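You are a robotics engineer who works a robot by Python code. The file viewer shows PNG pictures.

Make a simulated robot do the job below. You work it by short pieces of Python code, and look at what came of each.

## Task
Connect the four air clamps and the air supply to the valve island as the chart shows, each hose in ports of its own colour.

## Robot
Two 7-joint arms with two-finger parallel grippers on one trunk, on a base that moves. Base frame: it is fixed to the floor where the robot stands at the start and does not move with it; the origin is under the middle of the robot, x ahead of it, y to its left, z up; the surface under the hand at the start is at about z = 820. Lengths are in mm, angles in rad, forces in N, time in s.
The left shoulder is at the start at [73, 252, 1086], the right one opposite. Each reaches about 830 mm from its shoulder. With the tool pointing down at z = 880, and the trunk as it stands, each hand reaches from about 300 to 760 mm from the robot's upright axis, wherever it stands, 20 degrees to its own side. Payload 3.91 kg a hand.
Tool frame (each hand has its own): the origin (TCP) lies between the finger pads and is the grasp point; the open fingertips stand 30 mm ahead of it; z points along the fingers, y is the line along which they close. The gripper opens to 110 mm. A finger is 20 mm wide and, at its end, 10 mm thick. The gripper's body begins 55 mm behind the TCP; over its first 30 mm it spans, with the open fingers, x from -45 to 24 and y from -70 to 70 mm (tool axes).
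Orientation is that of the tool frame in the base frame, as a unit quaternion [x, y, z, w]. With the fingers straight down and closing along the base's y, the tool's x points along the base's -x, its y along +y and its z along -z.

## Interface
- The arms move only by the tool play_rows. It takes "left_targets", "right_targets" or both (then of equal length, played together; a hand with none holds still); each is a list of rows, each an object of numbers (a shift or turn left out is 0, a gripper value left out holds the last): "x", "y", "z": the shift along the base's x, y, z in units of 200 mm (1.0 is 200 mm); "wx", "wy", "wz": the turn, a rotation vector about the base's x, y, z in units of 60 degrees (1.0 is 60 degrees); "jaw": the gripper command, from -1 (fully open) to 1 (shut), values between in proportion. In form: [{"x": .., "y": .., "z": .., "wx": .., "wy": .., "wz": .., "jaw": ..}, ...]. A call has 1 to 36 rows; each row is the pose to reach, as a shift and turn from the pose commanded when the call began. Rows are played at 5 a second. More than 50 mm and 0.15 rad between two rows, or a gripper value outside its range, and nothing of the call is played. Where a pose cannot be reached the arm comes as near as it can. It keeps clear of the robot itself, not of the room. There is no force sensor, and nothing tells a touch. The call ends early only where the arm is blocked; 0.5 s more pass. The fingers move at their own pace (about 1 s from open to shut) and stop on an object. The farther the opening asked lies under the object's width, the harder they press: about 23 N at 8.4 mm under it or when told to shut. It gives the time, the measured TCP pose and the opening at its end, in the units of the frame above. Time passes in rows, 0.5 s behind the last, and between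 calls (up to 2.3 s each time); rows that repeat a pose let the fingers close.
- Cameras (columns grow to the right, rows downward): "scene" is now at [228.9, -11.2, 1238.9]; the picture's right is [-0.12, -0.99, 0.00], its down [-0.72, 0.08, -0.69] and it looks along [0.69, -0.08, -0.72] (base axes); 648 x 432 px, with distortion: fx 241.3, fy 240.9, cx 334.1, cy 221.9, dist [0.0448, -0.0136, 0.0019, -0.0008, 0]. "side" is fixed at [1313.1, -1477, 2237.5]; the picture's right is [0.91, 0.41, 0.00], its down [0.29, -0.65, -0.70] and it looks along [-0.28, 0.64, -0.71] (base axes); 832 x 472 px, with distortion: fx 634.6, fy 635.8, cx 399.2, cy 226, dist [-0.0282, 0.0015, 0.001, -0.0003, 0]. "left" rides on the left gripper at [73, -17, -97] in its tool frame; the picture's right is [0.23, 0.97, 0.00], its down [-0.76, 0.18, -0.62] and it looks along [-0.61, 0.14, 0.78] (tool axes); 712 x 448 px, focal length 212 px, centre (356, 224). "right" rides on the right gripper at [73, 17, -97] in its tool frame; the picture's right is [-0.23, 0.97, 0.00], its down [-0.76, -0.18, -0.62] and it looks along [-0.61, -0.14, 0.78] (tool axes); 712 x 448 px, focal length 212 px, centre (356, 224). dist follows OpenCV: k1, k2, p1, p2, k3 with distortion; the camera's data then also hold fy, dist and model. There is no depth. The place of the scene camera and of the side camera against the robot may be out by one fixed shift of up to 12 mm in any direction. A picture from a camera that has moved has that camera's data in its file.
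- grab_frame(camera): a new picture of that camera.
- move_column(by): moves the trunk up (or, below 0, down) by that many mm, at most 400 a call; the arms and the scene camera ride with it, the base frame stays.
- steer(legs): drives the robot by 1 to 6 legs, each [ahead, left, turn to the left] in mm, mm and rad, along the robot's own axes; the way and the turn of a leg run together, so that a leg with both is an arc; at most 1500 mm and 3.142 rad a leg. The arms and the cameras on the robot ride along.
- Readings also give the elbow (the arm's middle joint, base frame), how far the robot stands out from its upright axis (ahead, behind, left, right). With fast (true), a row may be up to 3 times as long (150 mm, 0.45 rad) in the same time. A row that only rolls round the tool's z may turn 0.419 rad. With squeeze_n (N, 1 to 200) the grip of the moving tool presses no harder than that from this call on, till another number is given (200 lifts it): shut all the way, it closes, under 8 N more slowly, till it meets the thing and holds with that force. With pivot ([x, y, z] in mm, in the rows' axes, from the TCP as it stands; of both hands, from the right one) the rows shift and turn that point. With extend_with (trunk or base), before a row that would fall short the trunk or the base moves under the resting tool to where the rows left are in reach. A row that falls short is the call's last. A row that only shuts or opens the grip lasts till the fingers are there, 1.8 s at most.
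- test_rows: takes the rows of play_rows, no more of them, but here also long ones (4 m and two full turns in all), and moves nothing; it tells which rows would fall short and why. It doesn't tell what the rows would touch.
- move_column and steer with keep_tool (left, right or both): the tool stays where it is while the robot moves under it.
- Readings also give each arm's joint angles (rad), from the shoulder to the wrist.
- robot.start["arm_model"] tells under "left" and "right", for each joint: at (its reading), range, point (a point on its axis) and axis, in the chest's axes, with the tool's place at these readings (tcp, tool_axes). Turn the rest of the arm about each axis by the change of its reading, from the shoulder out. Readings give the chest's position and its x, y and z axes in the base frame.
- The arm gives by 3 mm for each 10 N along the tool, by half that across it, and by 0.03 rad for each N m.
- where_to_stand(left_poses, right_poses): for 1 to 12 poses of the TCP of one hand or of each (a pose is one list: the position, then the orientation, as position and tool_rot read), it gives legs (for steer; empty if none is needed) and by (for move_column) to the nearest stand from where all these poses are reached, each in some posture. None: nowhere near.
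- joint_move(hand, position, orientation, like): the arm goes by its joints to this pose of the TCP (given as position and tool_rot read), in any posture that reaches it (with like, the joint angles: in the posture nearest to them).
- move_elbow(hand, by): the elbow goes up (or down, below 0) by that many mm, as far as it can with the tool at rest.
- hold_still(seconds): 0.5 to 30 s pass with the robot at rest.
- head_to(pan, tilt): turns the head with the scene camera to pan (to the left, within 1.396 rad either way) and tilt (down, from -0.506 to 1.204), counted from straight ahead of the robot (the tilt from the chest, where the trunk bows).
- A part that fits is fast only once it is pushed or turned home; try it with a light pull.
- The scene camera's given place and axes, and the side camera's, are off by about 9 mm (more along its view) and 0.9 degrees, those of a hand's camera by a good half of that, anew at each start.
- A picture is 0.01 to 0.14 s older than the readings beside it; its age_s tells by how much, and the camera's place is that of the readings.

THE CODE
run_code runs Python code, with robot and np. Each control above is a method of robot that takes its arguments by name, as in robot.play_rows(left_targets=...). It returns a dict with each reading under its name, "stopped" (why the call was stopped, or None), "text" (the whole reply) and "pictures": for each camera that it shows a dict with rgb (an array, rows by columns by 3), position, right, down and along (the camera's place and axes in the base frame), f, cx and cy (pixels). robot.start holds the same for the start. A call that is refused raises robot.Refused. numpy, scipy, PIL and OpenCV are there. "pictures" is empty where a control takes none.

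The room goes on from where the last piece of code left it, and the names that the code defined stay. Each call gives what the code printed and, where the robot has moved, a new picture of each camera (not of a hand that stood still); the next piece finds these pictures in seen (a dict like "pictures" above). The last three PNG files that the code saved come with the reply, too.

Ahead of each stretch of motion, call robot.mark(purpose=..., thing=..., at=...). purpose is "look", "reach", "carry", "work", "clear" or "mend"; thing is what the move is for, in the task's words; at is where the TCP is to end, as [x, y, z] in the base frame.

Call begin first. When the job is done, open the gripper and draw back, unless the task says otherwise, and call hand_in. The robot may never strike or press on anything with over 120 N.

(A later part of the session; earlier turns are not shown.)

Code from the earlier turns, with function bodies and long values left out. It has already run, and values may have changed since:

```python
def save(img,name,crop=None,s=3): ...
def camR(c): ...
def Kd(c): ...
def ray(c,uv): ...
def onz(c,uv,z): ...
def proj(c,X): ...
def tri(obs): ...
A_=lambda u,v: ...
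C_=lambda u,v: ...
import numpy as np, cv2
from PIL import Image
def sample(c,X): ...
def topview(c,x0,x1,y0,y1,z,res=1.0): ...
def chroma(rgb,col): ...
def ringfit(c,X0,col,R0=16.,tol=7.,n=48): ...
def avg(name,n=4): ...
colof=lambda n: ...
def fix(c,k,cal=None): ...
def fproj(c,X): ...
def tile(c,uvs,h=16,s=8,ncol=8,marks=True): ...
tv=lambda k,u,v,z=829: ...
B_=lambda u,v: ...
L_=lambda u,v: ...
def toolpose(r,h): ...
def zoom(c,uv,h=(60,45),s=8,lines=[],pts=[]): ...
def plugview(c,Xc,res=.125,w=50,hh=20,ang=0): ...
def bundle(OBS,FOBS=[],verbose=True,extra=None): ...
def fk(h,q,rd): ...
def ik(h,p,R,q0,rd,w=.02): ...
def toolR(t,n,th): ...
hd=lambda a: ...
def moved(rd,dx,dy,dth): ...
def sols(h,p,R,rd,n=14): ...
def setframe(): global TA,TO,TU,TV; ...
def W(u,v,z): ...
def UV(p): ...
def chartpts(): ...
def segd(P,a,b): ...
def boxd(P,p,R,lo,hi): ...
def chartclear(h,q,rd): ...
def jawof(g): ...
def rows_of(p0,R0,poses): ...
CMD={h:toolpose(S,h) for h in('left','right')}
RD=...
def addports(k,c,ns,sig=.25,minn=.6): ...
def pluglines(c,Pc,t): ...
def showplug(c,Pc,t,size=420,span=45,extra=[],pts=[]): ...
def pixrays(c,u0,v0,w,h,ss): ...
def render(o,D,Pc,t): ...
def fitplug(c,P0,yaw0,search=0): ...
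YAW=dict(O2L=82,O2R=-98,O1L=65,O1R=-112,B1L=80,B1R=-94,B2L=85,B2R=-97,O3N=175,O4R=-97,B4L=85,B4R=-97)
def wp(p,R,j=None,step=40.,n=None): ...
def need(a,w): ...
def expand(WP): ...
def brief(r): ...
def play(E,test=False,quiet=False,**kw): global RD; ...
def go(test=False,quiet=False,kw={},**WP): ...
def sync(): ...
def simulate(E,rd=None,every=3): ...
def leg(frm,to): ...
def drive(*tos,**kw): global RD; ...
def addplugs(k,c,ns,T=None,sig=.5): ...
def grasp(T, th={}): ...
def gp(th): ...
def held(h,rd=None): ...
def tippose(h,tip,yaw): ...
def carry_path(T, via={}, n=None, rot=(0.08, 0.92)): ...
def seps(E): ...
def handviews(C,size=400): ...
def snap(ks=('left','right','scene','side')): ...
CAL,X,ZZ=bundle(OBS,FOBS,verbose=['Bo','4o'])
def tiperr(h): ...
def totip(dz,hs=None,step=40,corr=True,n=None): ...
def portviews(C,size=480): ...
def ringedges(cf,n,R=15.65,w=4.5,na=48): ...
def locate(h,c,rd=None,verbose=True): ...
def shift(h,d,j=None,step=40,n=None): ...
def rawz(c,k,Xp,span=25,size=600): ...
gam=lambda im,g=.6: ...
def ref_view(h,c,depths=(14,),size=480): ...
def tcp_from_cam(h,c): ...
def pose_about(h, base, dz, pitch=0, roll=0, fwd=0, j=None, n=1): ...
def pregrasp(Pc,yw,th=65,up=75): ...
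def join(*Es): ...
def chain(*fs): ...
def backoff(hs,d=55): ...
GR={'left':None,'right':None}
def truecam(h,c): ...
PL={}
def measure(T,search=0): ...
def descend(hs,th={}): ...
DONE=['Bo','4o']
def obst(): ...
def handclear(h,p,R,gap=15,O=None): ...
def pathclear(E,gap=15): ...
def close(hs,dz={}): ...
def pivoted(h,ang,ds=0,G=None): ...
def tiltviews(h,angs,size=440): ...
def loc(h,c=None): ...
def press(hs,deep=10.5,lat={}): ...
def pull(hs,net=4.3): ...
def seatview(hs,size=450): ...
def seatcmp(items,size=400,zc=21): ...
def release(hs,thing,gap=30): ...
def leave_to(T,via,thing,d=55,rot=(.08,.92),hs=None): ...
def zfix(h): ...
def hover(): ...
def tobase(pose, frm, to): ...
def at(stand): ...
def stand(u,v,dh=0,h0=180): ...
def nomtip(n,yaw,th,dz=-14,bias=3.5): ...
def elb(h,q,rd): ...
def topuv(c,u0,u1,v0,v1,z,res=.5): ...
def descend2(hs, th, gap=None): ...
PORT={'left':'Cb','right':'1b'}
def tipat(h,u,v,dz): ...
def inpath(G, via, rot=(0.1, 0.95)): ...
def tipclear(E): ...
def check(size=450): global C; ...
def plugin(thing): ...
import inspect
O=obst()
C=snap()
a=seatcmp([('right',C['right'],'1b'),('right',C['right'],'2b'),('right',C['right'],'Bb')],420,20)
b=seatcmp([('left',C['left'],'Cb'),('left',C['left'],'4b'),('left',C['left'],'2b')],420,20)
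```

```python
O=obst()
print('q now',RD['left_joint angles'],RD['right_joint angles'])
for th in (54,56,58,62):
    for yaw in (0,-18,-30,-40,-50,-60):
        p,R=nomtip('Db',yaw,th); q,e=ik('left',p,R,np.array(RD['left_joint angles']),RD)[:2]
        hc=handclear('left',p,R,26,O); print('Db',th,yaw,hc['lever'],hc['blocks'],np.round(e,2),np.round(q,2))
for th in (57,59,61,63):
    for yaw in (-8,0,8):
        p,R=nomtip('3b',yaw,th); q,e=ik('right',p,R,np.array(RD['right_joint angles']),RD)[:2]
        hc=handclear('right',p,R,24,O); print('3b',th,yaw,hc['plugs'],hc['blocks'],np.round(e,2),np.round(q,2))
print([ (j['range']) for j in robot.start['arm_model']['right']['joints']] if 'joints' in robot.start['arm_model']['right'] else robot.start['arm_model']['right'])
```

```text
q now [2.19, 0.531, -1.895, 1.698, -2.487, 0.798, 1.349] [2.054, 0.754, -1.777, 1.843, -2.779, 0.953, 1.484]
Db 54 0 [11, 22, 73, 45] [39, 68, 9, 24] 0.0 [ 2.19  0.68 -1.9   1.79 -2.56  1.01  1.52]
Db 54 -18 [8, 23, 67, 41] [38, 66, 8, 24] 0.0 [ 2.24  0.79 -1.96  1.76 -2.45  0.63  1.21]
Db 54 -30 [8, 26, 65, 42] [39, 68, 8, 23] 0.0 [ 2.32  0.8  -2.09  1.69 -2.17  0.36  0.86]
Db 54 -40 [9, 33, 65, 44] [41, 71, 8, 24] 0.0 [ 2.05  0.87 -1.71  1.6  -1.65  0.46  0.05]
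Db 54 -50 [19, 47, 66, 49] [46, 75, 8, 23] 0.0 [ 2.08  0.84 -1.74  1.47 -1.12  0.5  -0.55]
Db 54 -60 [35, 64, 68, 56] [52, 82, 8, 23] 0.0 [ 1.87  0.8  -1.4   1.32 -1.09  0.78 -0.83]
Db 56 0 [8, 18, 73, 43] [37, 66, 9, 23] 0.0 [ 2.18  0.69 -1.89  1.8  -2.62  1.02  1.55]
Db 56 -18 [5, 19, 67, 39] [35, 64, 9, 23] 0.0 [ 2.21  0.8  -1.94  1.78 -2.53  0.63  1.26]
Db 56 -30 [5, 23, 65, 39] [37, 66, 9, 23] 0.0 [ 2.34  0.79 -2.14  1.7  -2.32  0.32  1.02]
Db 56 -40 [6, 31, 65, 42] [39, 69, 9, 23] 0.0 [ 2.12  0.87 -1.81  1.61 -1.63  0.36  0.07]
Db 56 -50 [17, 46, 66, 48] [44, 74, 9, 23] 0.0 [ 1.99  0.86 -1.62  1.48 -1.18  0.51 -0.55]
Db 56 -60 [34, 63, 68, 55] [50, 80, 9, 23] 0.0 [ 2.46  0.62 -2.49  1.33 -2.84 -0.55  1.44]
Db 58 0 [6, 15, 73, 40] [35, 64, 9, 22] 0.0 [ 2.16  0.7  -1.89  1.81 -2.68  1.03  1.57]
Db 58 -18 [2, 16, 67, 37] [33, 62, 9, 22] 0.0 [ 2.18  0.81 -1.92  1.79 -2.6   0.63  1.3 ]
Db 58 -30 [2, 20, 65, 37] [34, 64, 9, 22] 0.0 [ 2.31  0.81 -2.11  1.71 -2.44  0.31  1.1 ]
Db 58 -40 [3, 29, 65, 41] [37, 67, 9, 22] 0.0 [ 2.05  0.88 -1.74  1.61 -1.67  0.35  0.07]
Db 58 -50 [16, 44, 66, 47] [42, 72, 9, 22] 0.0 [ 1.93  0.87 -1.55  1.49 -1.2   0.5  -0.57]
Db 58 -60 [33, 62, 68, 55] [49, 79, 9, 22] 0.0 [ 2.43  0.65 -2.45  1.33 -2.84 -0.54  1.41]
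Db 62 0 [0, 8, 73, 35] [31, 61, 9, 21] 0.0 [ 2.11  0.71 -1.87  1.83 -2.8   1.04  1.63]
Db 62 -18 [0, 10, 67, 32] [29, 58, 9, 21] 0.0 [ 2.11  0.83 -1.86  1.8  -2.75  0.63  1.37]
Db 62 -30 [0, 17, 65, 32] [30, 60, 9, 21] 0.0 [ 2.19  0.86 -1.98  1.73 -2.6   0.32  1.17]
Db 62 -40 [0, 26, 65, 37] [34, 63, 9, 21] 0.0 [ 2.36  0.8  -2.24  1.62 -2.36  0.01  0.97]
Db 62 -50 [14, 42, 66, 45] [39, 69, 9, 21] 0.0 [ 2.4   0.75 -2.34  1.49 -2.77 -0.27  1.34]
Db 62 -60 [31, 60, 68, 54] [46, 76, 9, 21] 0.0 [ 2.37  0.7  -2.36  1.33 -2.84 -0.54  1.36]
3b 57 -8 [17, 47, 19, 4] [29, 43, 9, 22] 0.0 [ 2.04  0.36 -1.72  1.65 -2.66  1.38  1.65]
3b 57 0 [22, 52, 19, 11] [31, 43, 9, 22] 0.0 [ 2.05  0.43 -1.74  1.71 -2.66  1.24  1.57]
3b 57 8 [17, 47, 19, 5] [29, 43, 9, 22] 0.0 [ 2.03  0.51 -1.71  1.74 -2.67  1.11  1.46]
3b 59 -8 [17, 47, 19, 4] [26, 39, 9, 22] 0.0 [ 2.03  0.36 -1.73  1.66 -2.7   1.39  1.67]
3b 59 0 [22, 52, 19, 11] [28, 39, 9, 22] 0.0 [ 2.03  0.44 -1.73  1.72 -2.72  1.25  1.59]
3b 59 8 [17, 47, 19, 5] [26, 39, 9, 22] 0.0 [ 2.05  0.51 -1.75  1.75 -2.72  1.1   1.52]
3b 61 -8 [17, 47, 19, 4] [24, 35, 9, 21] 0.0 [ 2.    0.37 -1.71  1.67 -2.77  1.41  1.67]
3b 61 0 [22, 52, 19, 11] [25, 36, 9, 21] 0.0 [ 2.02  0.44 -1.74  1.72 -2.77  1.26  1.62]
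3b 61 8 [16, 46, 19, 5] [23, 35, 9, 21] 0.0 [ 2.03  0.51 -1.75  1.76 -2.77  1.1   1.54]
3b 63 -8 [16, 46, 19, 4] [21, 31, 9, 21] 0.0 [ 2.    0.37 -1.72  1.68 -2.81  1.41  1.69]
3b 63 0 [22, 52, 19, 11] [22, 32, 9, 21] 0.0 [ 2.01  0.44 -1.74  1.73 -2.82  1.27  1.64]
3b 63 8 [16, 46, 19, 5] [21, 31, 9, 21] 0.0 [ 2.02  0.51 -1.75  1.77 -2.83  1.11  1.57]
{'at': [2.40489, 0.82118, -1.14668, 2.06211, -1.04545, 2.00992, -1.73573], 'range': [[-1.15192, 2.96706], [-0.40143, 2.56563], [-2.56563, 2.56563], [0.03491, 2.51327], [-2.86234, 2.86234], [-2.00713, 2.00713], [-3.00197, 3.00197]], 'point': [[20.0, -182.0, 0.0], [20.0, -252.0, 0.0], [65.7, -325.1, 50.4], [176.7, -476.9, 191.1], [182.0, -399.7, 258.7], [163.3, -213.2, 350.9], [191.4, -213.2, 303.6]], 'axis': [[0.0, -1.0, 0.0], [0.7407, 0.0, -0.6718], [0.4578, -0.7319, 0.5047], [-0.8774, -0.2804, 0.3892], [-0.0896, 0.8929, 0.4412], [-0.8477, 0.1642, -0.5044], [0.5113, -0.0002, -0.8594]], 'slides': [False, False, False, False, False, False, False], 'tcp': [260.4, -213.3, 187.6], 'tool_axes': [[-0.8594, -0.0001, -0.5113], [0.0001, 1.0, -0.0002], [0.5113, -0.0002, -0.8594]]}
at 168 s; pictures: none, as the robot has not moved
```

```python
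TH={'left':54,'right':60}
T={'left':pregrasp(X['B3R'],YAW['B3R'],54,80),'right':pregrasp(W(132,118,828),YAW['B3L'],60,80)}
E=leave_to(T,{'left':[W(115,-275,935)],'right':[W(125,30,925)]},'',rot=(.2,.95))
def table(E):
    for h in E:
        cam=np.array([73,-17 if h=='left' else 17,-97])
        print(h); 
        for p,R,j in E[h]: print('  tcp',np.round(UV(p)),'tip',np.round(UV(p+R@[0,0,30])),'cam',np.round(UV(p+R@cam)),None if j is None else round(j,2))
table(E); play(E,test=True)
```

```text
left ik err 0.0 end q [ 2.36 -0.12 -2.02  1.1  -1.42  1.83 -0.52] elbow [ 978. -506. 1160.] chart {'up': 320, 'fore': 183, 'wrist': 178, 'body': 171, 'cam': 171}
right ik err 0.0 end q [ 2.43  0.6  -2.02  1.63 -1.6   1.74 -0.59] elbow [1075.   88. 1170.] chart {'up': 499, 'fore': 259, 'wrist': 220, 'body': 252, 'cam': 236}
left {'blocks': [79, 107, 42, 57], 'lever': [42, 61, 16, 38], 'knob': [532, 509, 590, 559], 'plugs': [46, 63, 39, 65]}
right {'blocks': [59, 85, 36, 48], 'lever': [77, 93, 29, 54], 'knob': [271, 287, 246, 258], 'plugs': [87, 99, 17, 32]}
left
  tcp [  34. -277.  919.] tip [  11. -269.  901.] cam [  63. -304. 1035.] None
  tcp [  64. -286.  941.] tip [  41. -279.  924.] cam [  92. -313. 1058.] None
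  tcp [  70. -287.  943.] tip [  47. -279.  925.] cam [  98. -314. 1059.] 0.35
  tcp [  76. -287.  944.] tip [  53. -280.  926.] cam [ 104. -314. 1060.] 0.35
  tcp [  84. -287.  945.] tip [  61. -280.  927.] cam [ 112. -314. 1061.] 0.35
  tcp [  92. -287.  946.] tip [  69. -280.  929.] cam [ 120. -314. 1063.] 0.35
  tcp [  98. -288.  949.] tip [  77. -280.  930.] cam [ 117. -305. 1069.] 0.35
  tcp [ 105. -287.  952.] tip [  86. -280.  931.] cam [ 116. -295. 1074.] 0.35
  tcp [ 112. -286.  955.] tip [  94. -280.  931.] cam [ 114. -283. 1077.] 0.35
  tcp [ 117. -284.  957.] tip [ 102. -279.  932.] cam [ 113. -270. 1079.] 0.35
  tcp [ 123. -282.  958.] tip [ 109. -278.  932.] cam [ 112. -256. 1078.] 0.35
  tcp [ 127. -278.  958.] tip [ 115. -276.  931.] cam [ 110. -241. 1074.] 0.35
  tcp [ 130. -274.  958.] tip [ 119. -274.  930.] cam [ 109. -225. 1069.] 0.35
  tcp [ 131. -269.  956.] tip [ 123. -270.  928.] cam [ 108. -209. 1061.] 0.35
  tcp [ 132. -263.  954.] tip [ 126. -267.  925.] cam [ 106. -192. 1051.] 0.35
  tcp [ 133. -257.  952.] tip [ 127. -263.  923.] cam [ 106. -176. 1040.] 0.35
  tcp [ 132. -250.  948.] tip [ 128. -259.  920.] cam [ 106. -160. 1027.] 0.35
  tcp [ 132. -244.  945.] tip [ 129. -254.  917.] cam [ 107. -145. 1014.] 0.35
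  tcp [ 131. -237.  941.] tip [ 129. -250.  914.] cam [ 109. -132.  999.] 0.35
  tcp [ 130. -231.  937.] tip [ 129. -247.  912.] cam [ 112. -119.  984.] 0.35
  tcp [ 130. -226.  934.] tip [ 129. -243.  909.] cam [ 117. -109.  969.] 0.35
  tcp [ 130. -223.  931.] tip [ 129. -240.  907.] cam [ 117. -106.  967.] 0.35
right
  tcp [ 37.   2. 915.] tip [ 11.  -2. 901.] cam [  84.   26. 1026.] None
  tcp [ 70.   6. 934.] tip [ 44.   3. 920.] cam [ 117.   30. 1045.] None
  tcp [ 77.   7. 934.] tip [ 51.   4. 920.] cam [ 123.   31. 1045.] 0.35
  tcp [ 84.   8. 935.] tip [ 58.   4. 920.] cam [ 131.   32. 1046.] 0.35
  tcp [ 92.   9. 935.] tip [ 66.   6. 921.] cam [ 139.   33. 1046.] 0.35
  tcp [101.  11. 936.] tip [ 75.   7. 921.] cam [ 148.   34. 1047.] 0.35
  tcp [109.  13. 939.] tip [ 84.   9. 922.] cam [ 145.   30. 1054.] 0.35
  tcp [116.  16. 941.] tip [ 93.  12. 922.] cam [ 143.   25. 1060.] 0.35
  tcp [124.  19. 943.] tip [102.  15. 922.] cam [ 141.   20. 1064.] 0.35
  tcp [130.  23. 945.] tip [111.  19. 922.] cam [ 139.   14. 1067.] 0.35
  tcp [135.  28. 946.] tip [118.  24. 922.] cam [ 136.    9. 1067.] 0.35
  tcp [139.  33. 947.] tip [124.  31. 921.] cam [ 133.    4. 1066.] 0.35
  tcp [142.  40. 947.] tip [129.  39. 920.] cam [ 129.   -0. 1062.] 0.35
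  tcp [143.  47. 947.] tip [132.  48. 919.] cam [ 125.   -3. 1057.] 0.35
  tcp [143.  56. 946.] tip [134.  58. 917.] cam [ 121.   -6. 1050.] 0.35
  tcp [142.  64. 944.] tip [135.  68. 916.] cam [ 117.   -8. 1041.] 0.35
  tcp [141.  72. 943.] tip [135.  78. 914.] cam [ 115.   -9. 1031.] 0.35
  tcp [139.  80. 941.] tip [135.  89. 912.] cam [ 113.  -10. 1019.] 0.35
  tcp [136.  88. 938.] tip [134.  99. 910.] cam [ 112.  -10. 1007.] 0.35
  tcp [134.  95. 936.] tip [134. 108. 909.] cam [113. -11. 994.] 0.35
  tcp [133. 101. 934.] tip [133. 116. 908.] cam [115. -11. 981.] 0.35
  tcp [132. 108. 932.] tip [132. 123. 906.] cam [114.  -4. 980.] 0.35
22 rows: every row is in reach
at 168 s; pictures: scene, side
```

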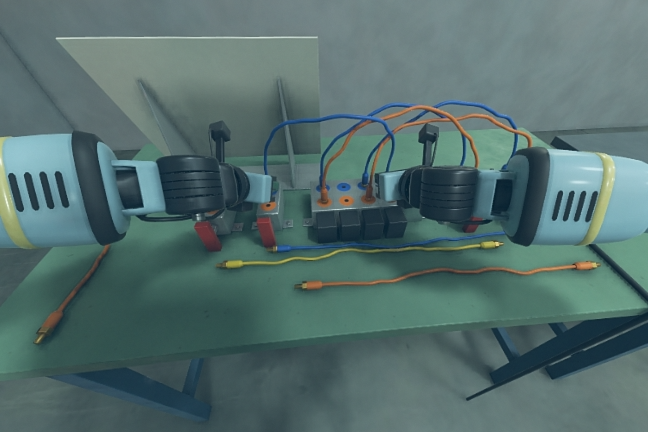

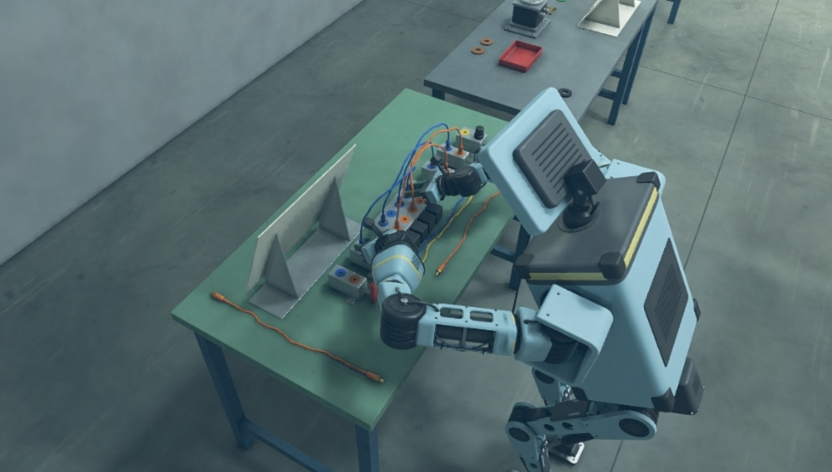

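```python
E=backoff(['left','right'],60)
robot.mark(purpose='clear',thing='blue hose (valve 1 to clamp C)',at=E['right'][-1][0].round(1).tolist())
play(E)
C=snap()
a=seatcmp([('right',C['right'],'1b'),('right',C['right'],'2b'),('right',C['right'],'Bb')],420,20)
b=seatcmp([('left',C['left'],'Cb'),('left',C['left'],'2b'),('left',C['left'],'1b')],420,20)
Image.fromarray(np.vstack([a,b])).save('a.png')
```

```text
t=169.1 stopped=None
 left p=[ 758.  -403.4  944.8] err=[-0.51  3.5   0.38] rot=[ 0.24 -0.17 -0.15] gap=27.6 q=[2.292, 0.637, -1.883, 1.92, -2.449, 0.906, 1.374] el=[ 994. -748. 1131.]
 right p=[ 799.4 -112.6  936.9] err=[1.62 2.05 0.45] rot=[ 0.11  0.1  -0.13] gap=27.6 q=[2.135, 0.86, -1.78, 2.08, -2.74, 1.08, 1.496] el=[1124.  150. 1086.]
 base [1383.6, -360.2, 3.041] chest [1329.9, -355.0, 1095.0]
at 169 s; pictures: scene, right, left, side, a.png
```

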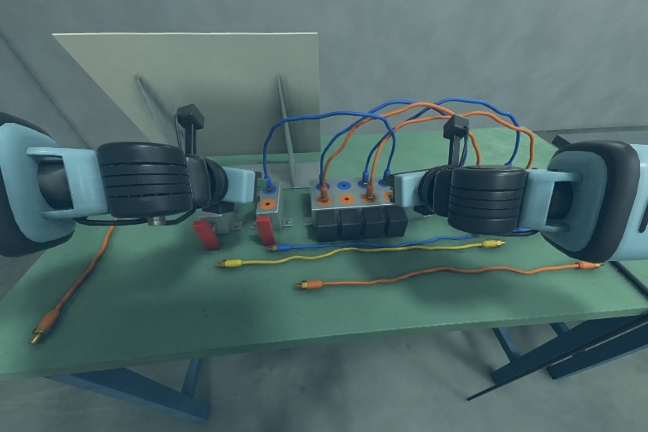

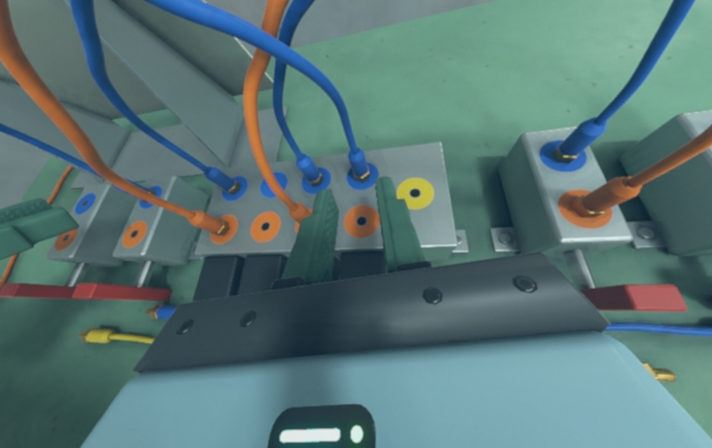

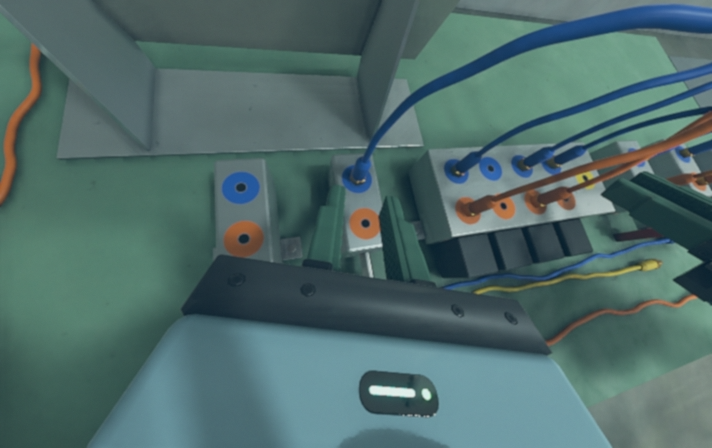

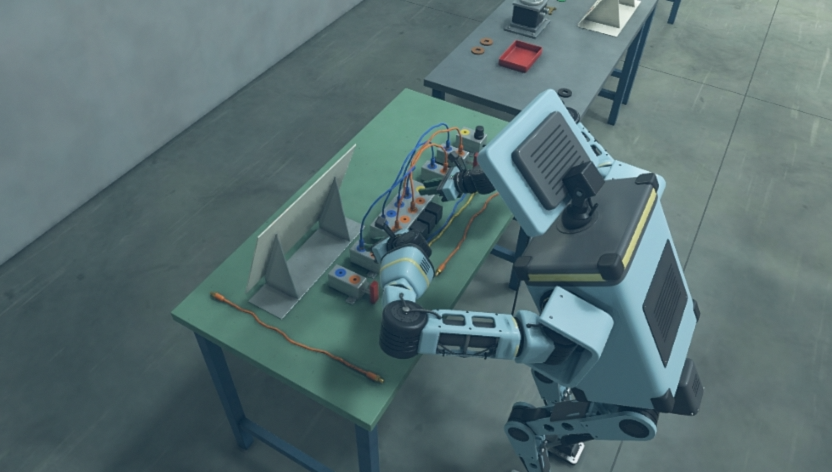

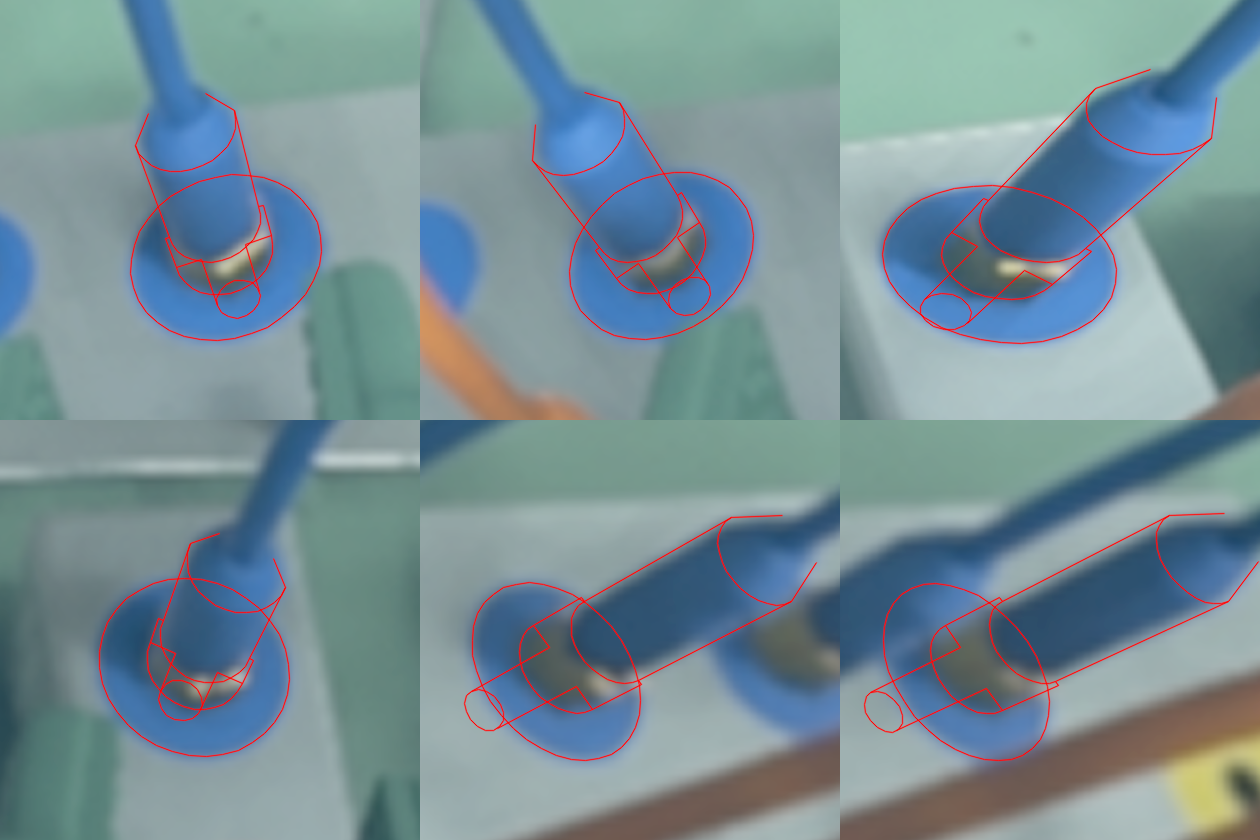

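```python
T={'left':pregrasp(X['B3R'],YAW['B3R'],54,80)[:2]+(jawof(26),)}
E=carry_path(T,{'left':[W(118,-272,932)]},rot=(.1,.95))
simulate(E); pathclear(E,26)
print([round(np.linalg.norm((p-190*R[:,2])-(CMD['right'][0]-190*CMD['right'][1][:,2]))) for p,R,j in E['left']])
play(E,test=True)
robot.mark(purpose='reach',thing='blue hose (valve 3 to clamp D)',at=T['left'][0].round(1).tolist())
play(E)
a=measure({'left':(X['B3R'],YAW['B3R'])},search=4)
if a is not None: Image.fromarray(gam(a,.7)).save('a.png')
print(UV(PL['left']['P']))
```

```text
left ik err 0.0 end q [ 2.36 -0.12 -1.99  1.1  -1.43  1.85 -0.52] elbow [ 977. -508. 1155.] chart {'up': 319, 'fore': 183, 'wrist': 179, 'body': 171, 'cam': 177}
left {'blocks': [84, 108, 44, 60], 'lever': [44, 65, 16, 39], 'knob': [532, 509, 590, 559], 'plugs': [46, 63, 45, 71]}
[367, 367, 366, 364, 359, 353, 344, 333, 319, 303, 285, 267, 248, 228, 209, 191, 185]
17 rows: every row is in reach
t=173.0 stopped=None
 left p=[ 828.6 -348.5  932.2] err=[1.43 0.47 0.8 ] rot=[-0.09  0.12  0.02] gap=25.4 q=[2.402, -0.148, -2.082, 1.096, -1.349, 1.792, -0.525] el=[ 980. -500. 1169.]
 right p=[ 799.7 -113.1  936.9] err=[1.92 1.55 0.45] rot=[ 0.16  0.1  -0.03] gap=27.6 q=[2.126, 0.859, -1.782, 2.077, -2.747, 1.077, 1.501] el=[1118.  151. 1088.]
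 base [1383.6, -360.2, 3.041] chest [1330.5, -356.0, 1098.1]
left plug [ 826.6  -360.46  828.  ] off [1.13 0.12] yaw -96.3 true-cmd [ 1.67 -0.12  0.95]
[ 130.31 -234.05  828.  ]
at 173 s; pictures: scene, left, side, a.png
```

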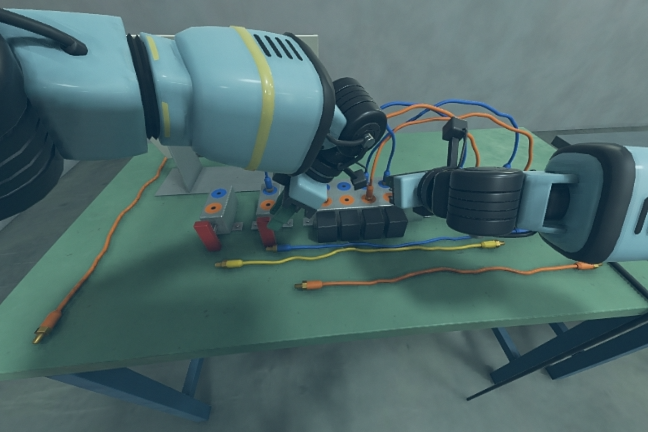

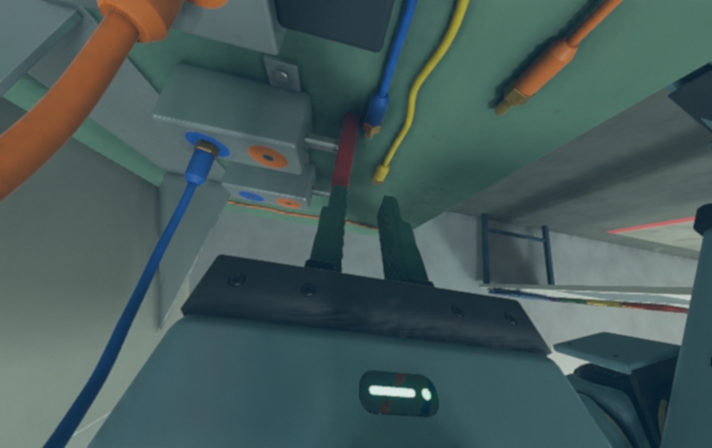

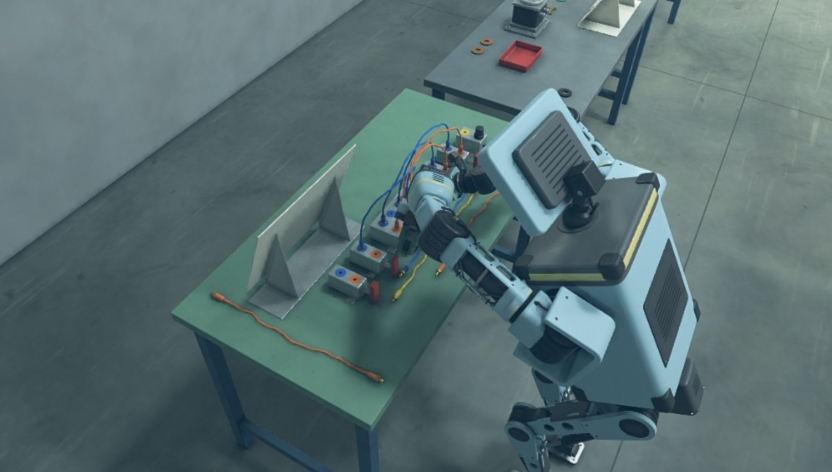

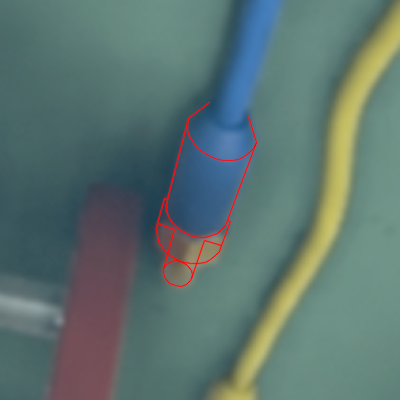

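```python
C=snap()
def cambox(h,p,R,lo=(-15,-13,-26),hi=(15,13,2)):
    s=-1 if h=='left' else 1
    A=np.array([[-.23*s,.97,0],[-.76,-.18*s,-.62],[-.61,-.14*s,.78]]).T
    c0=np.array([73,17*s,-97.])
    K=np.array([[x,y,z] for x in(lo[0],hi[0]) for y in(lo[1],hi[1]) for z in(lo[2],hi[2])])
    return p+(c0+K@A.T)@R.T
def overlay(c,K,half=40,S=8):
    uv=fproj(c,K); m=uv.mean(0).round().astype(int); x0,y0=max(m[0]-half,0),max(m[1]-half,0)
    im=cv2.resize(np.ascontiguousarray(c['rgb'][y0:y0+2*half,x0:x0+2*half]),None,fx=S,fy=S,interpolation=cv2.INTER_CUBIC)
    q=((uv-[x0,y0]+.5)*S).round().astype(int)
    for i in range(8):
        for b in(1,2,4):
            if not i&b: cv2.line(im,tuple(map(int,q[i])),tuple(map(int,q[i|b])),(255,0,0),1)
    o=np.zeros((2*half*S,2*half*S,3),np.uint8); o[:im.shape[0],:im.shape[1]]=im; return o
sc=fix(C['scene'],'scene')
Image.fromarray(gam(np.hstack([overlay(sc,cambox('right',*CMD['right'][:2])),overlay(sc,cambox('left',*CMD['left'][:2]))]),.5)).save('a.png')
for th in (54,58,60,62,65):
    p,R,j=pregrasp(PL['left']['P'],PL['left']['yaw'],th,0); K=np.array([UV(k) for k in cambox('left',p,R)]); print(th,K.min(0).round(),K.max(0).round())
```

```text
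54 [  93. -114.  872.] [130. -75. 908.]
58 [  93. -119.  881.] [130. -79. 918.]
60 [  93. -121.  885.] [130. -81. 923.]
62 [  93. -124.  890.] [130. -83. 928.]
65 [  93. -128.  896.] [130. -86. 934.]
at 173 s; pictures: a.png
```

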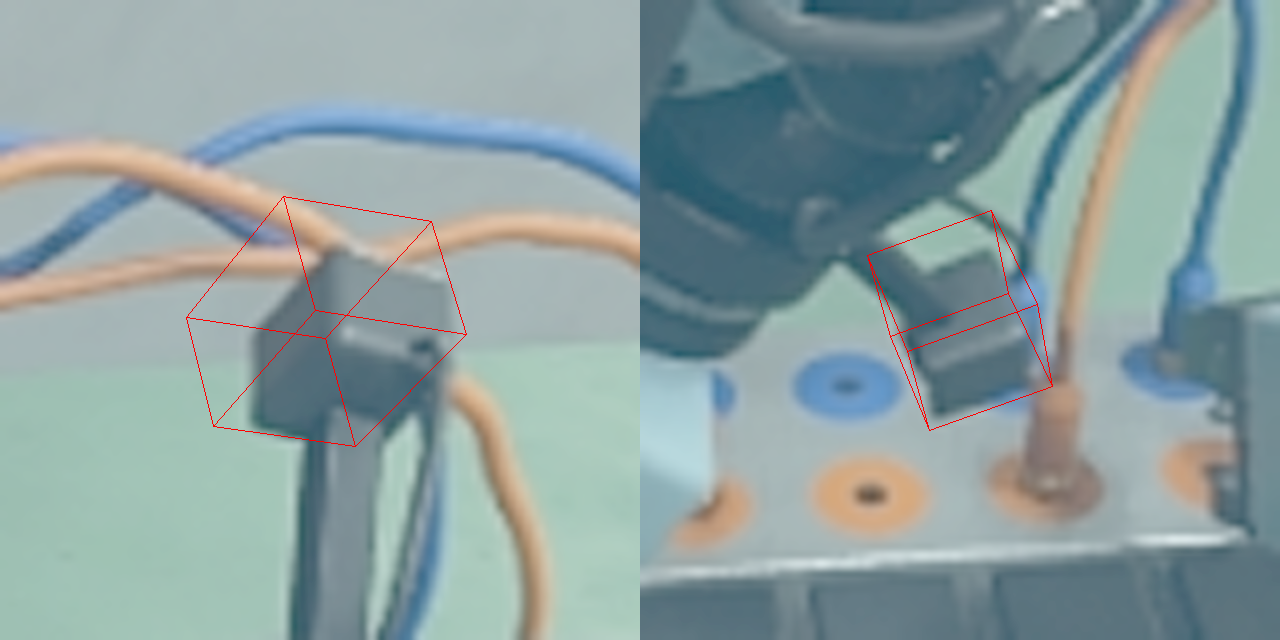

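```python
TH={'left':60,'right':61}
BIAS={'left':3.5,'right':3.5}
p,R,j=pregrasp(PL['left']['P'],PL['left']['yaw'],60,0); print(handclear('left',p,R,24))
robot.mark(purpose='reach',thing='blue hose (valve 3 to clamp D)',at=p.round(1).tolist())
a=descend(['left'],TH,gap=24)
if a is not None: Image.fromarray(gam(a,.7)).save('a.png')
```

```text
{'blocks': [14, 36, 44, 31], 'lever': [31, 61, 9, 18], 'knob': [537, 512, 593, 563], 'plugs': [14, 12, 92, 61]}
t=174.4 stopped=None
 left p=[ 826.4 -346.5  852.2] err=[-0.03  0.18  1.04] rot=[-0.04  0.1   0.38] gap=23.5 q=[2.26, -0.122, -2.1, 1.086, -1.395, 1.644, -0.457] el=[ 972. -508. 1122.]
 right p=[ 799.6 -112.8  936.8] err=[1.82 1.85 0.35] rot=[ 0.11  0.1  -0.13] gap=27.6 q=[2.126, 0.859, -1.782, 2.077, -2.747, 1.077, 1.501] el=[1118.  151. 1088.]
 base [1383.6, -360.2, 3.041] chest [1330.5, -355.9, 1098.1]
left in hand by pose [ 0.91  1.6  27.69] by sight [ 0.07  0.74 26.23] t [-0.87 -0.01  0.5 ] corner z 821.4 yaw2 -95.9
at 174 s; pictures: scene, left, side, a.png
```

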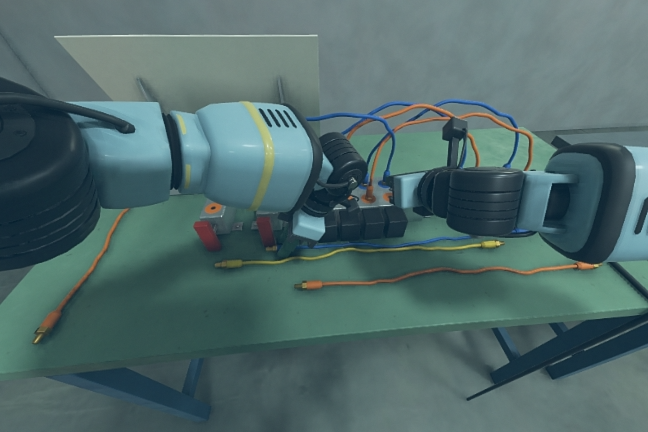

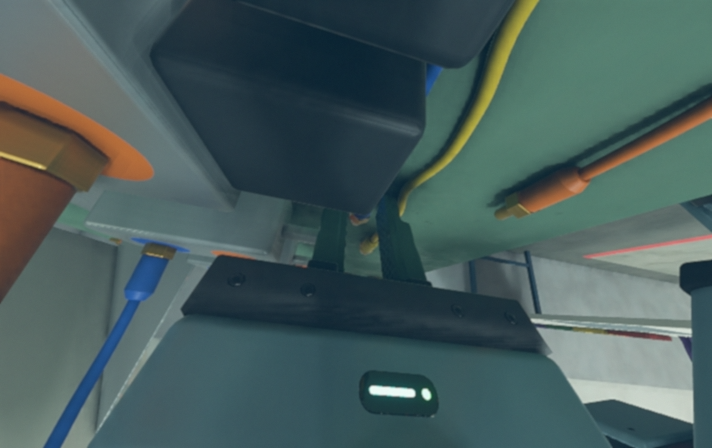

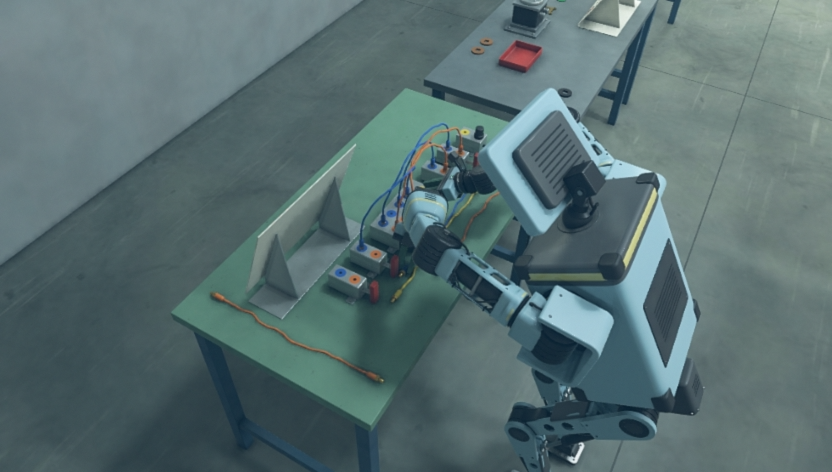

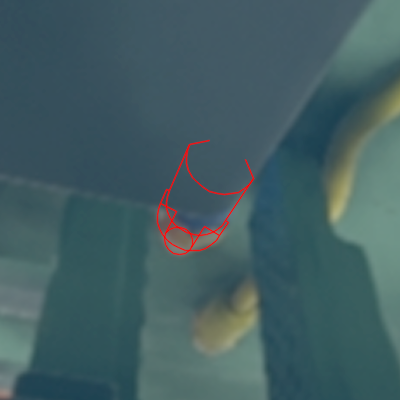

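```python
print(gp(60),GR['left'],PL['left'].keys(),PL['left']['g0'],PL['left']['g1'])
PL['left']['g1']=PL['left']['g0'].copy()
g=PL['left']['g0'].copy(); g[1]=0; t=np.array([-np.sin(np.radians(60)),0,np.cos(np.radians(60))])
GR['left']=(g,t); print(zfix('left'))
close(['left'],{'left':-0.4}); print(GR['left'])
```

```text
[ 3.25  0.   26.1 ] (array([ 0.49,  0.  , 26.96]), array([-0.87,  0.  ,  0.5 ])) dict_keys(['P', 'yaw', 'e', 'cam', 'g1', 'g0']) [ 0.91  1.6  27.69] [ 0.07  0.74 26.23]
0.0
left gap 12.7 [ 0.71  0.   27.34]
(array([ 0.71,  0.  , 27.34]), array([-0.87,  0.  ,  0.5 ]))
at 175 s; pictures: scene, left, side
```

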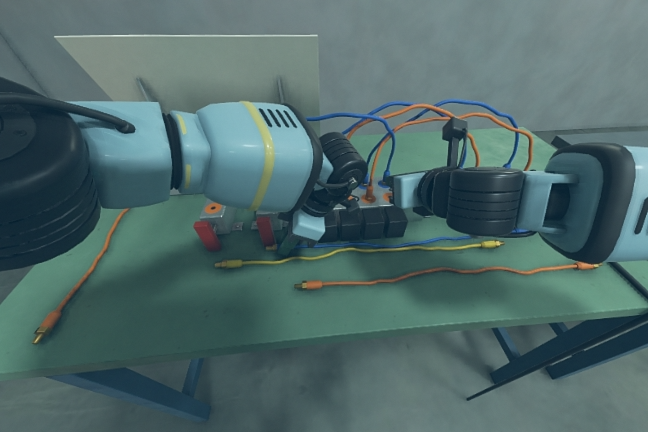

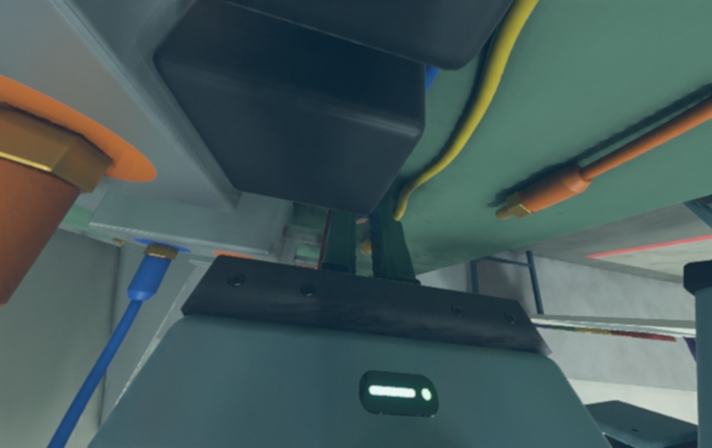

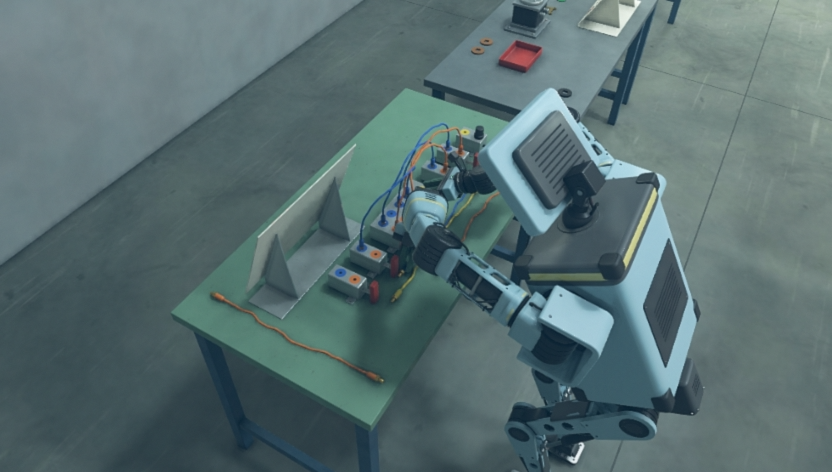

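```python
pL,RL=CMD['left'][:2]; gL=GR['left'][0]; P0=pL+RL@gL
T={'left':(W(142,-366,918)-RL@gL,RL,None),'right':pregrasp(W(132,118,828),YAW['B3L'],61,80)[:2]+(jawof(28),)}
via={'left':[W(134,-236,868),W(141,-256,908),W(143,-312,919)],'right':[W(100,12,922),W(128,38,924),W(134,82,917)]}
E=carry_path(T,via,rot=(.1,.95))
table(E); simulate(E); pathclear(E,20); seps(E); tipclear({'left':E['left']}); play(E,test=True)
```

```text
left
  tcp [ 129. -220.  857.] tip [ 129. -235.  831.] cam [ 112. -109.  904.] None
  tcp [ 130. -221.  864.] tip [ 130. -236.  838.] cam [ 113. -109.  911.] None
  tcp [ 131. -221.  872.] tip [ 131. -236.  846.] cam [ 114. -109.  919.] None
  tcp [ 132. -222.  881.] tip [ 132. -237.  855.] cam [ 115. -110.  928.] None
  tcp [ 134. -223.  891.] tip [ 134. -238.  865.] cam [ 117. -111.  938.] None
  tcp [ 136. -225.  902.] tip [ 136. -240.  876.] cam [ 118. -113.  949.] None
  tcp [ 137. -228.  913.] tip [ 138. -243.  887.] cam [ 120. -117.  960.] None
  tcp [ 139. -234.  923.] tip [ 139. -249.  898.] cam [ 122. -122.  971.] None
  tcp [ 141. -243.  932.] tip [ 141. -258.  906.] cam [ 124. -131.  980.] None
  tcp [ 142. -255.  938.] tip [ 142. -270.  912.] cam [ 125. -144.  985.] None
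  tcp [ 143. -270.  941.] tip [ 143. -285.  915.] cam [ 126. -159.  988.] None
  tcp [ 143. -286.  943.] tip [ 143. -301.  917.] cam [ 126. -174.  990.] None
  tcp [ 143. -301.  943.] tip [ 143. -316.  917.] cam [ 126. -189.  991.] None
  tcp [ 143. -314.  943.] tip [ 143. -329.  917.] cam [ 126. -202.  991.] None
  tcp [ 143. -326.  943.] tip [ 143. -341.  917.] cam [ 126. -214.  990.] None
  tcp [ 142. -336.  943.] tip [ 142. -351.  917.] cam [ 125. -225.  990.] None
  tcp [ 142. -345.  942.] tip [ 142. -360.  916.] cam [ 125. -234.  990.] None
  tcp [ 142. -353.  942.] tip [ 142. -368.  916.] cam [ 125. -241.  990.] None
right
  tcp [ 82.   8. 936.] tip [ 56.   4. 921.] cam [ 129.   32. 1046.] 0.49
  tcp [ 91.   9. 935.] tip [ 66.   5. 920.] cam [ 136.   31. 1047.] 0.49
  tcp [100.  11. 936.] tip [ 76.   7. 919.] cam [ 135.   27. 1053.] 0.49
  tcp [109.  13. 938.] tip [ 87.   9. 918.] cam [ 135.   22. 1057.] 0.49
  tcp [118.  16. 939.] tip [ 97.  12. 918.] cam [ 135.   16. 1061.] 0.49
  tcp [126.  20. 941.] tip [107.  16. 918.] cam [ 134.   11. 1063.] 0.49
  tcp [132.  25. 944.] tip [115.  22. 919.] cam [ 133.    6. 1065.] 0.49
  tcp [137.  32. 946.] tip [122.  30. 920.] cam [ 131.    3. 1065.] 0.49
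  tcp [140.  40. 947.] tip [128.  39. 920.] cam [ 128.    1. 1062.] 0.49
  tcp [142.  50. 947.] tip [131.  51. 919.] cam [ 124.    0. 1058.] 0.49
  tcp [142.  61. 946.] tip [133.  63. 918.] cam [ 120.    0. 1051.] 0.49
  tcp [141.  71. 944.] tip [134.  75. 915.] cam [ 117.    1. 1042.] 0.49
  tcp [139.  80. 942.] tip [134.  86. 913.] cam [ 114.    0. 1032.] 0.49
  tcp [138.  88. 940.] tip [134.  96. 911.] cam [ 112.   -1. 1021.] 0.49
  tcp [136.  94. 938.] tip [134. 104. 910.] cam [ 111.   -3. 1009.] 0.49
  tcp [134.  99. 936.] tip [133. 111. 908.] cam [112.  -5. 997.] 0.49
  tcp [132. 103. 934.] tip [132. 117. 907.] cam [114.  -7. 984.] 0.49
  tcp [132. 108. 932.] tip [132. 123. 906.] cam [114.  -3. 982.] 0.49
left ik err 0.0 end q [ 2.5   0.28 -2.09  1.52 -1.4   1.68 -0.49] elbow [ 977. -643. 1201.] chart {'up': 315, 'fore': 186, 'wrist': 182, 'body': 178, 'cam': 225}
right ik err 0.0 end q [ 2.43  0.61 -2.01  1.63 -1.6   1.73 -0.6 ] elbow [1077.   90. 1168.] chart {'up': 502, 'fore': 261, 'wrist': 221, 'body': 254, 'cam': 240}
left {'blocks': [17, 40, 44, 30], 'lever': [36, 66, 3, 19], 'knob': [533, 509, 589, 560], 'plugs': [11, 11, 87, 60]}
right {'blocks': [63, 90, 36, 51], 'lever': [78, 96, 29, 54], 'knob': [263, 279, 247, 259], 'plugs': [91, 101, 27, 41]}
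Traceback (most recent call last):
  File "code87", line 5, in <module>
    table(E); simulate(E); pathclear(E,20); seps(E); tipclear({'left':E['left']}); play(E,test=True)
                                            ~~~~^^^
TypeError: 'NoneType' object is not subscriptable
at 175 s; pictures: none, as the robot has not moved
```

```python
via['left']=[W(135,-233,872),W(146,-248,914),W(146,-305,921)]
T['left']=(W(143,-366,919)-RL@gL,RL,None)
E=carry_path(T,via,rot=(.1,.95))
pathclear(E,13); tipclear({'left':E['left']})
print([round(np.linalg.norm((a[0]-190*a[1][:,2])-(b[0]-190*b[1][:,2]))) for a,b in zip(E['left'],E['right'])])
play(E,test=True)
robot.mark(purpose='carry',thing='blue hose (valve 3 to clamp D)',at=T['left'][0].round(1).tolist())
play(E)
C=snap()
cf=locate('right',C['right'])[2]
Image.fromarray(gam(topuv(cf,90,200,40,260,828,.25),.7)).save('a.png')
```

```text
left {'blocks': [18, 41, 46, 30], 'lever': [37, 67, 9, 22], 'knob': [533, 509, 588, 559], 'plugs': [11, 11, 88, 63]}
right {'blocks': [63, 90, 36, 51], 'lever': [78, 96, 29, 54], 'knob': [263, 279, 247, 259], 'plugs': [91, 101, 30, 42]}
left plug to {'blocks': 55, 'lever': 7, 'knob': 595, 'plugs': 105}
[196, 201, 204, 205, 205, 203, 201, 200, 203, 211, 222, 234, 245, 253, 258, 261, 262, 274]
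18 rows: every row is in reach
t=179.2 stopped=None
 left p=[ 826.7 -479.5  942. ] err=[ 0.62  0.52 -1.03] rot=[0.06 0.11 0.13] gap=13.1 q=[2.513, 0.271, -2.107, 1.524, -1.382, 1.665, -0.487] el=[ 979. -642. 1206.]
 right p=[866.7 -20.3 934.2] err=[0.78 0.39 1.86] rot=[-0.2  -0.03  0.2 ] gap=27.6 q=[2.485, 0.583, -2.091, 1.623, -1.548, 1.677, -0.611] el=[1078.   83. 1183.]
 base [1383.6, -360.2, 3.041] chest [1330.5, -356.3, 1099.9]
right rings {'air': 17, 'Ab': 17, 'Ao': 37, 'Bb': 36, 'Bo': 41} d [-0.24 -1.71 -1.01] +- [0.42 0.65 0.6 ] deg [ 0.27 -0.09 -0.06] res 0.21
at 181 s; pictures: scene, right, left, side, a.png
```

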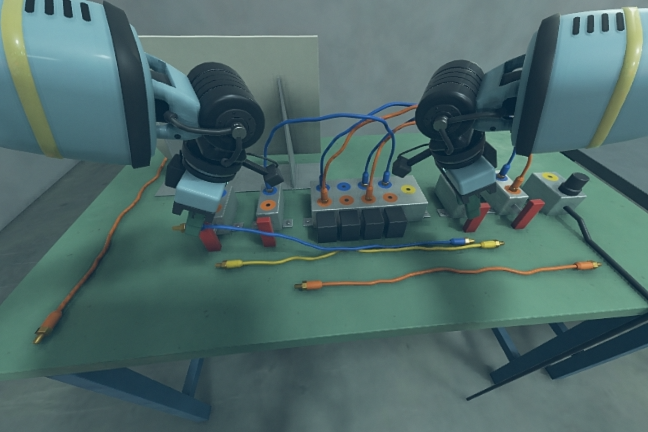

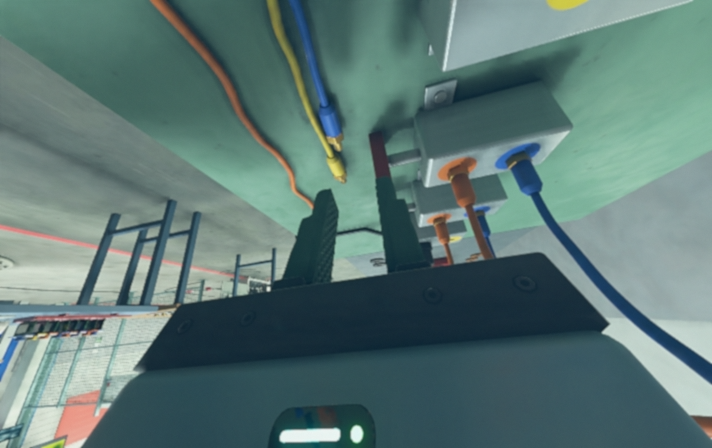

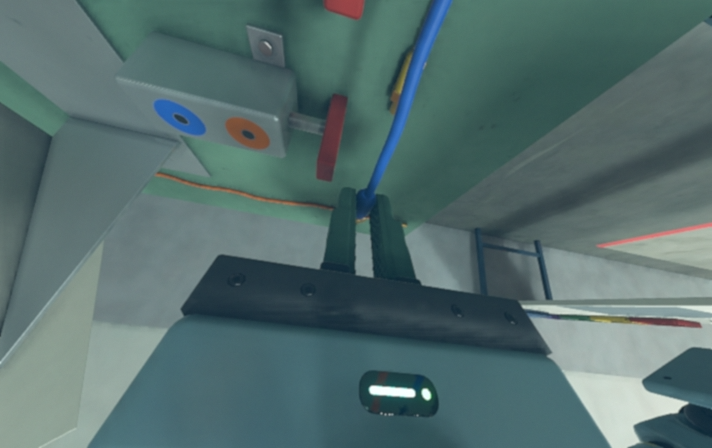

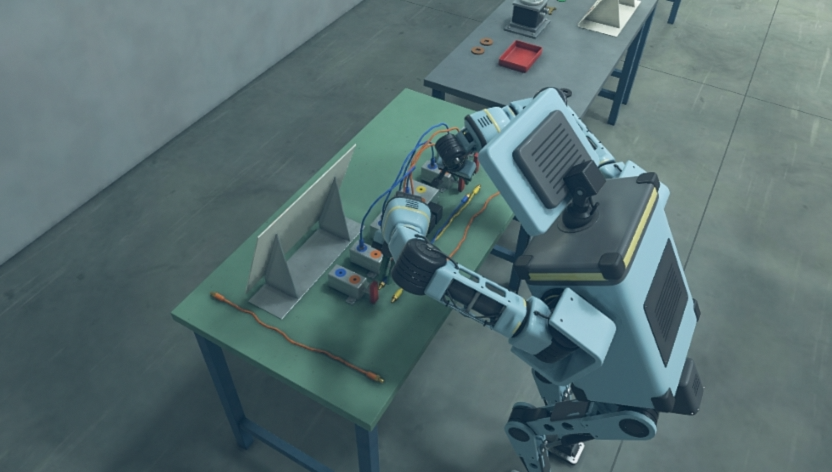

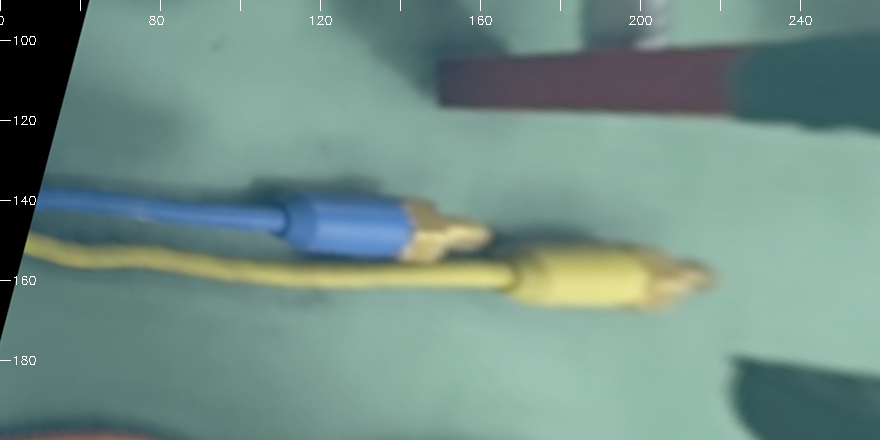

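```python
a=measure({'right':(W(146.5,128,828),TA+87)},search=3)
print(UV(PL['right']['P']),PL['right']['yaw']-TA)
Cs=avg('scene',10); sc=fix(Cs,'scene')
im=np.vstack([topuv(cf,120,185,-60,240,828,.25),topuv(sc,120,200,-60,240,828,.25)])
Image.fromarray(gam(im,.7)).save('b.png'); Image.fromarray(gam(a,.7)).save('a.png')
def prof(c,v,z=828,u0=135,u1=185):
    us=np.arange(u0,u1,.25); G=np.array([[W(u,vv,z) for u in us] for vv in (v-2,v,v+2)])
    uv=fproj(c,G.reshape(-1,3)).reshape(3,-1,2).astype(np.float32); r=cv2.remap(c['rgb'],uv[...,0],uv[...,1],cv2.INTER_CUBIC).astype(float).mean(0)
    y=np.clip(r[:,0]/r[:,2]-1.25,0,None); return (us*y).sum()/max(y.sum(),1e-6)
for v in (60,80,100,115,130,145,160,180,190): print(v,round(prof(cf,v),1),round(prof(sc,v),1))
print(UV(sc['position']),UV(cf['position']))
```

```text
right plug [882.69  -3.81 828.  ] off [ 0.06 -1.41] yaw 78.9 true-cmd [0.07 0.06 1.85]
[146.72 126.61 828.  ] 85.21713077907759
60 154.3 171.6
80 154.7 173.4
100 157.6 174.7
115 158.9 174.0
130 158.9 170.4
145 155.0 166.4
160 156.7 171.4
180 158.9 170.8
190 158.8 168.7
[ 453.66 -167.85 1215.32] [112.4   -1.56 980.22]
at 181 s; pictures: b.png, a.png
```

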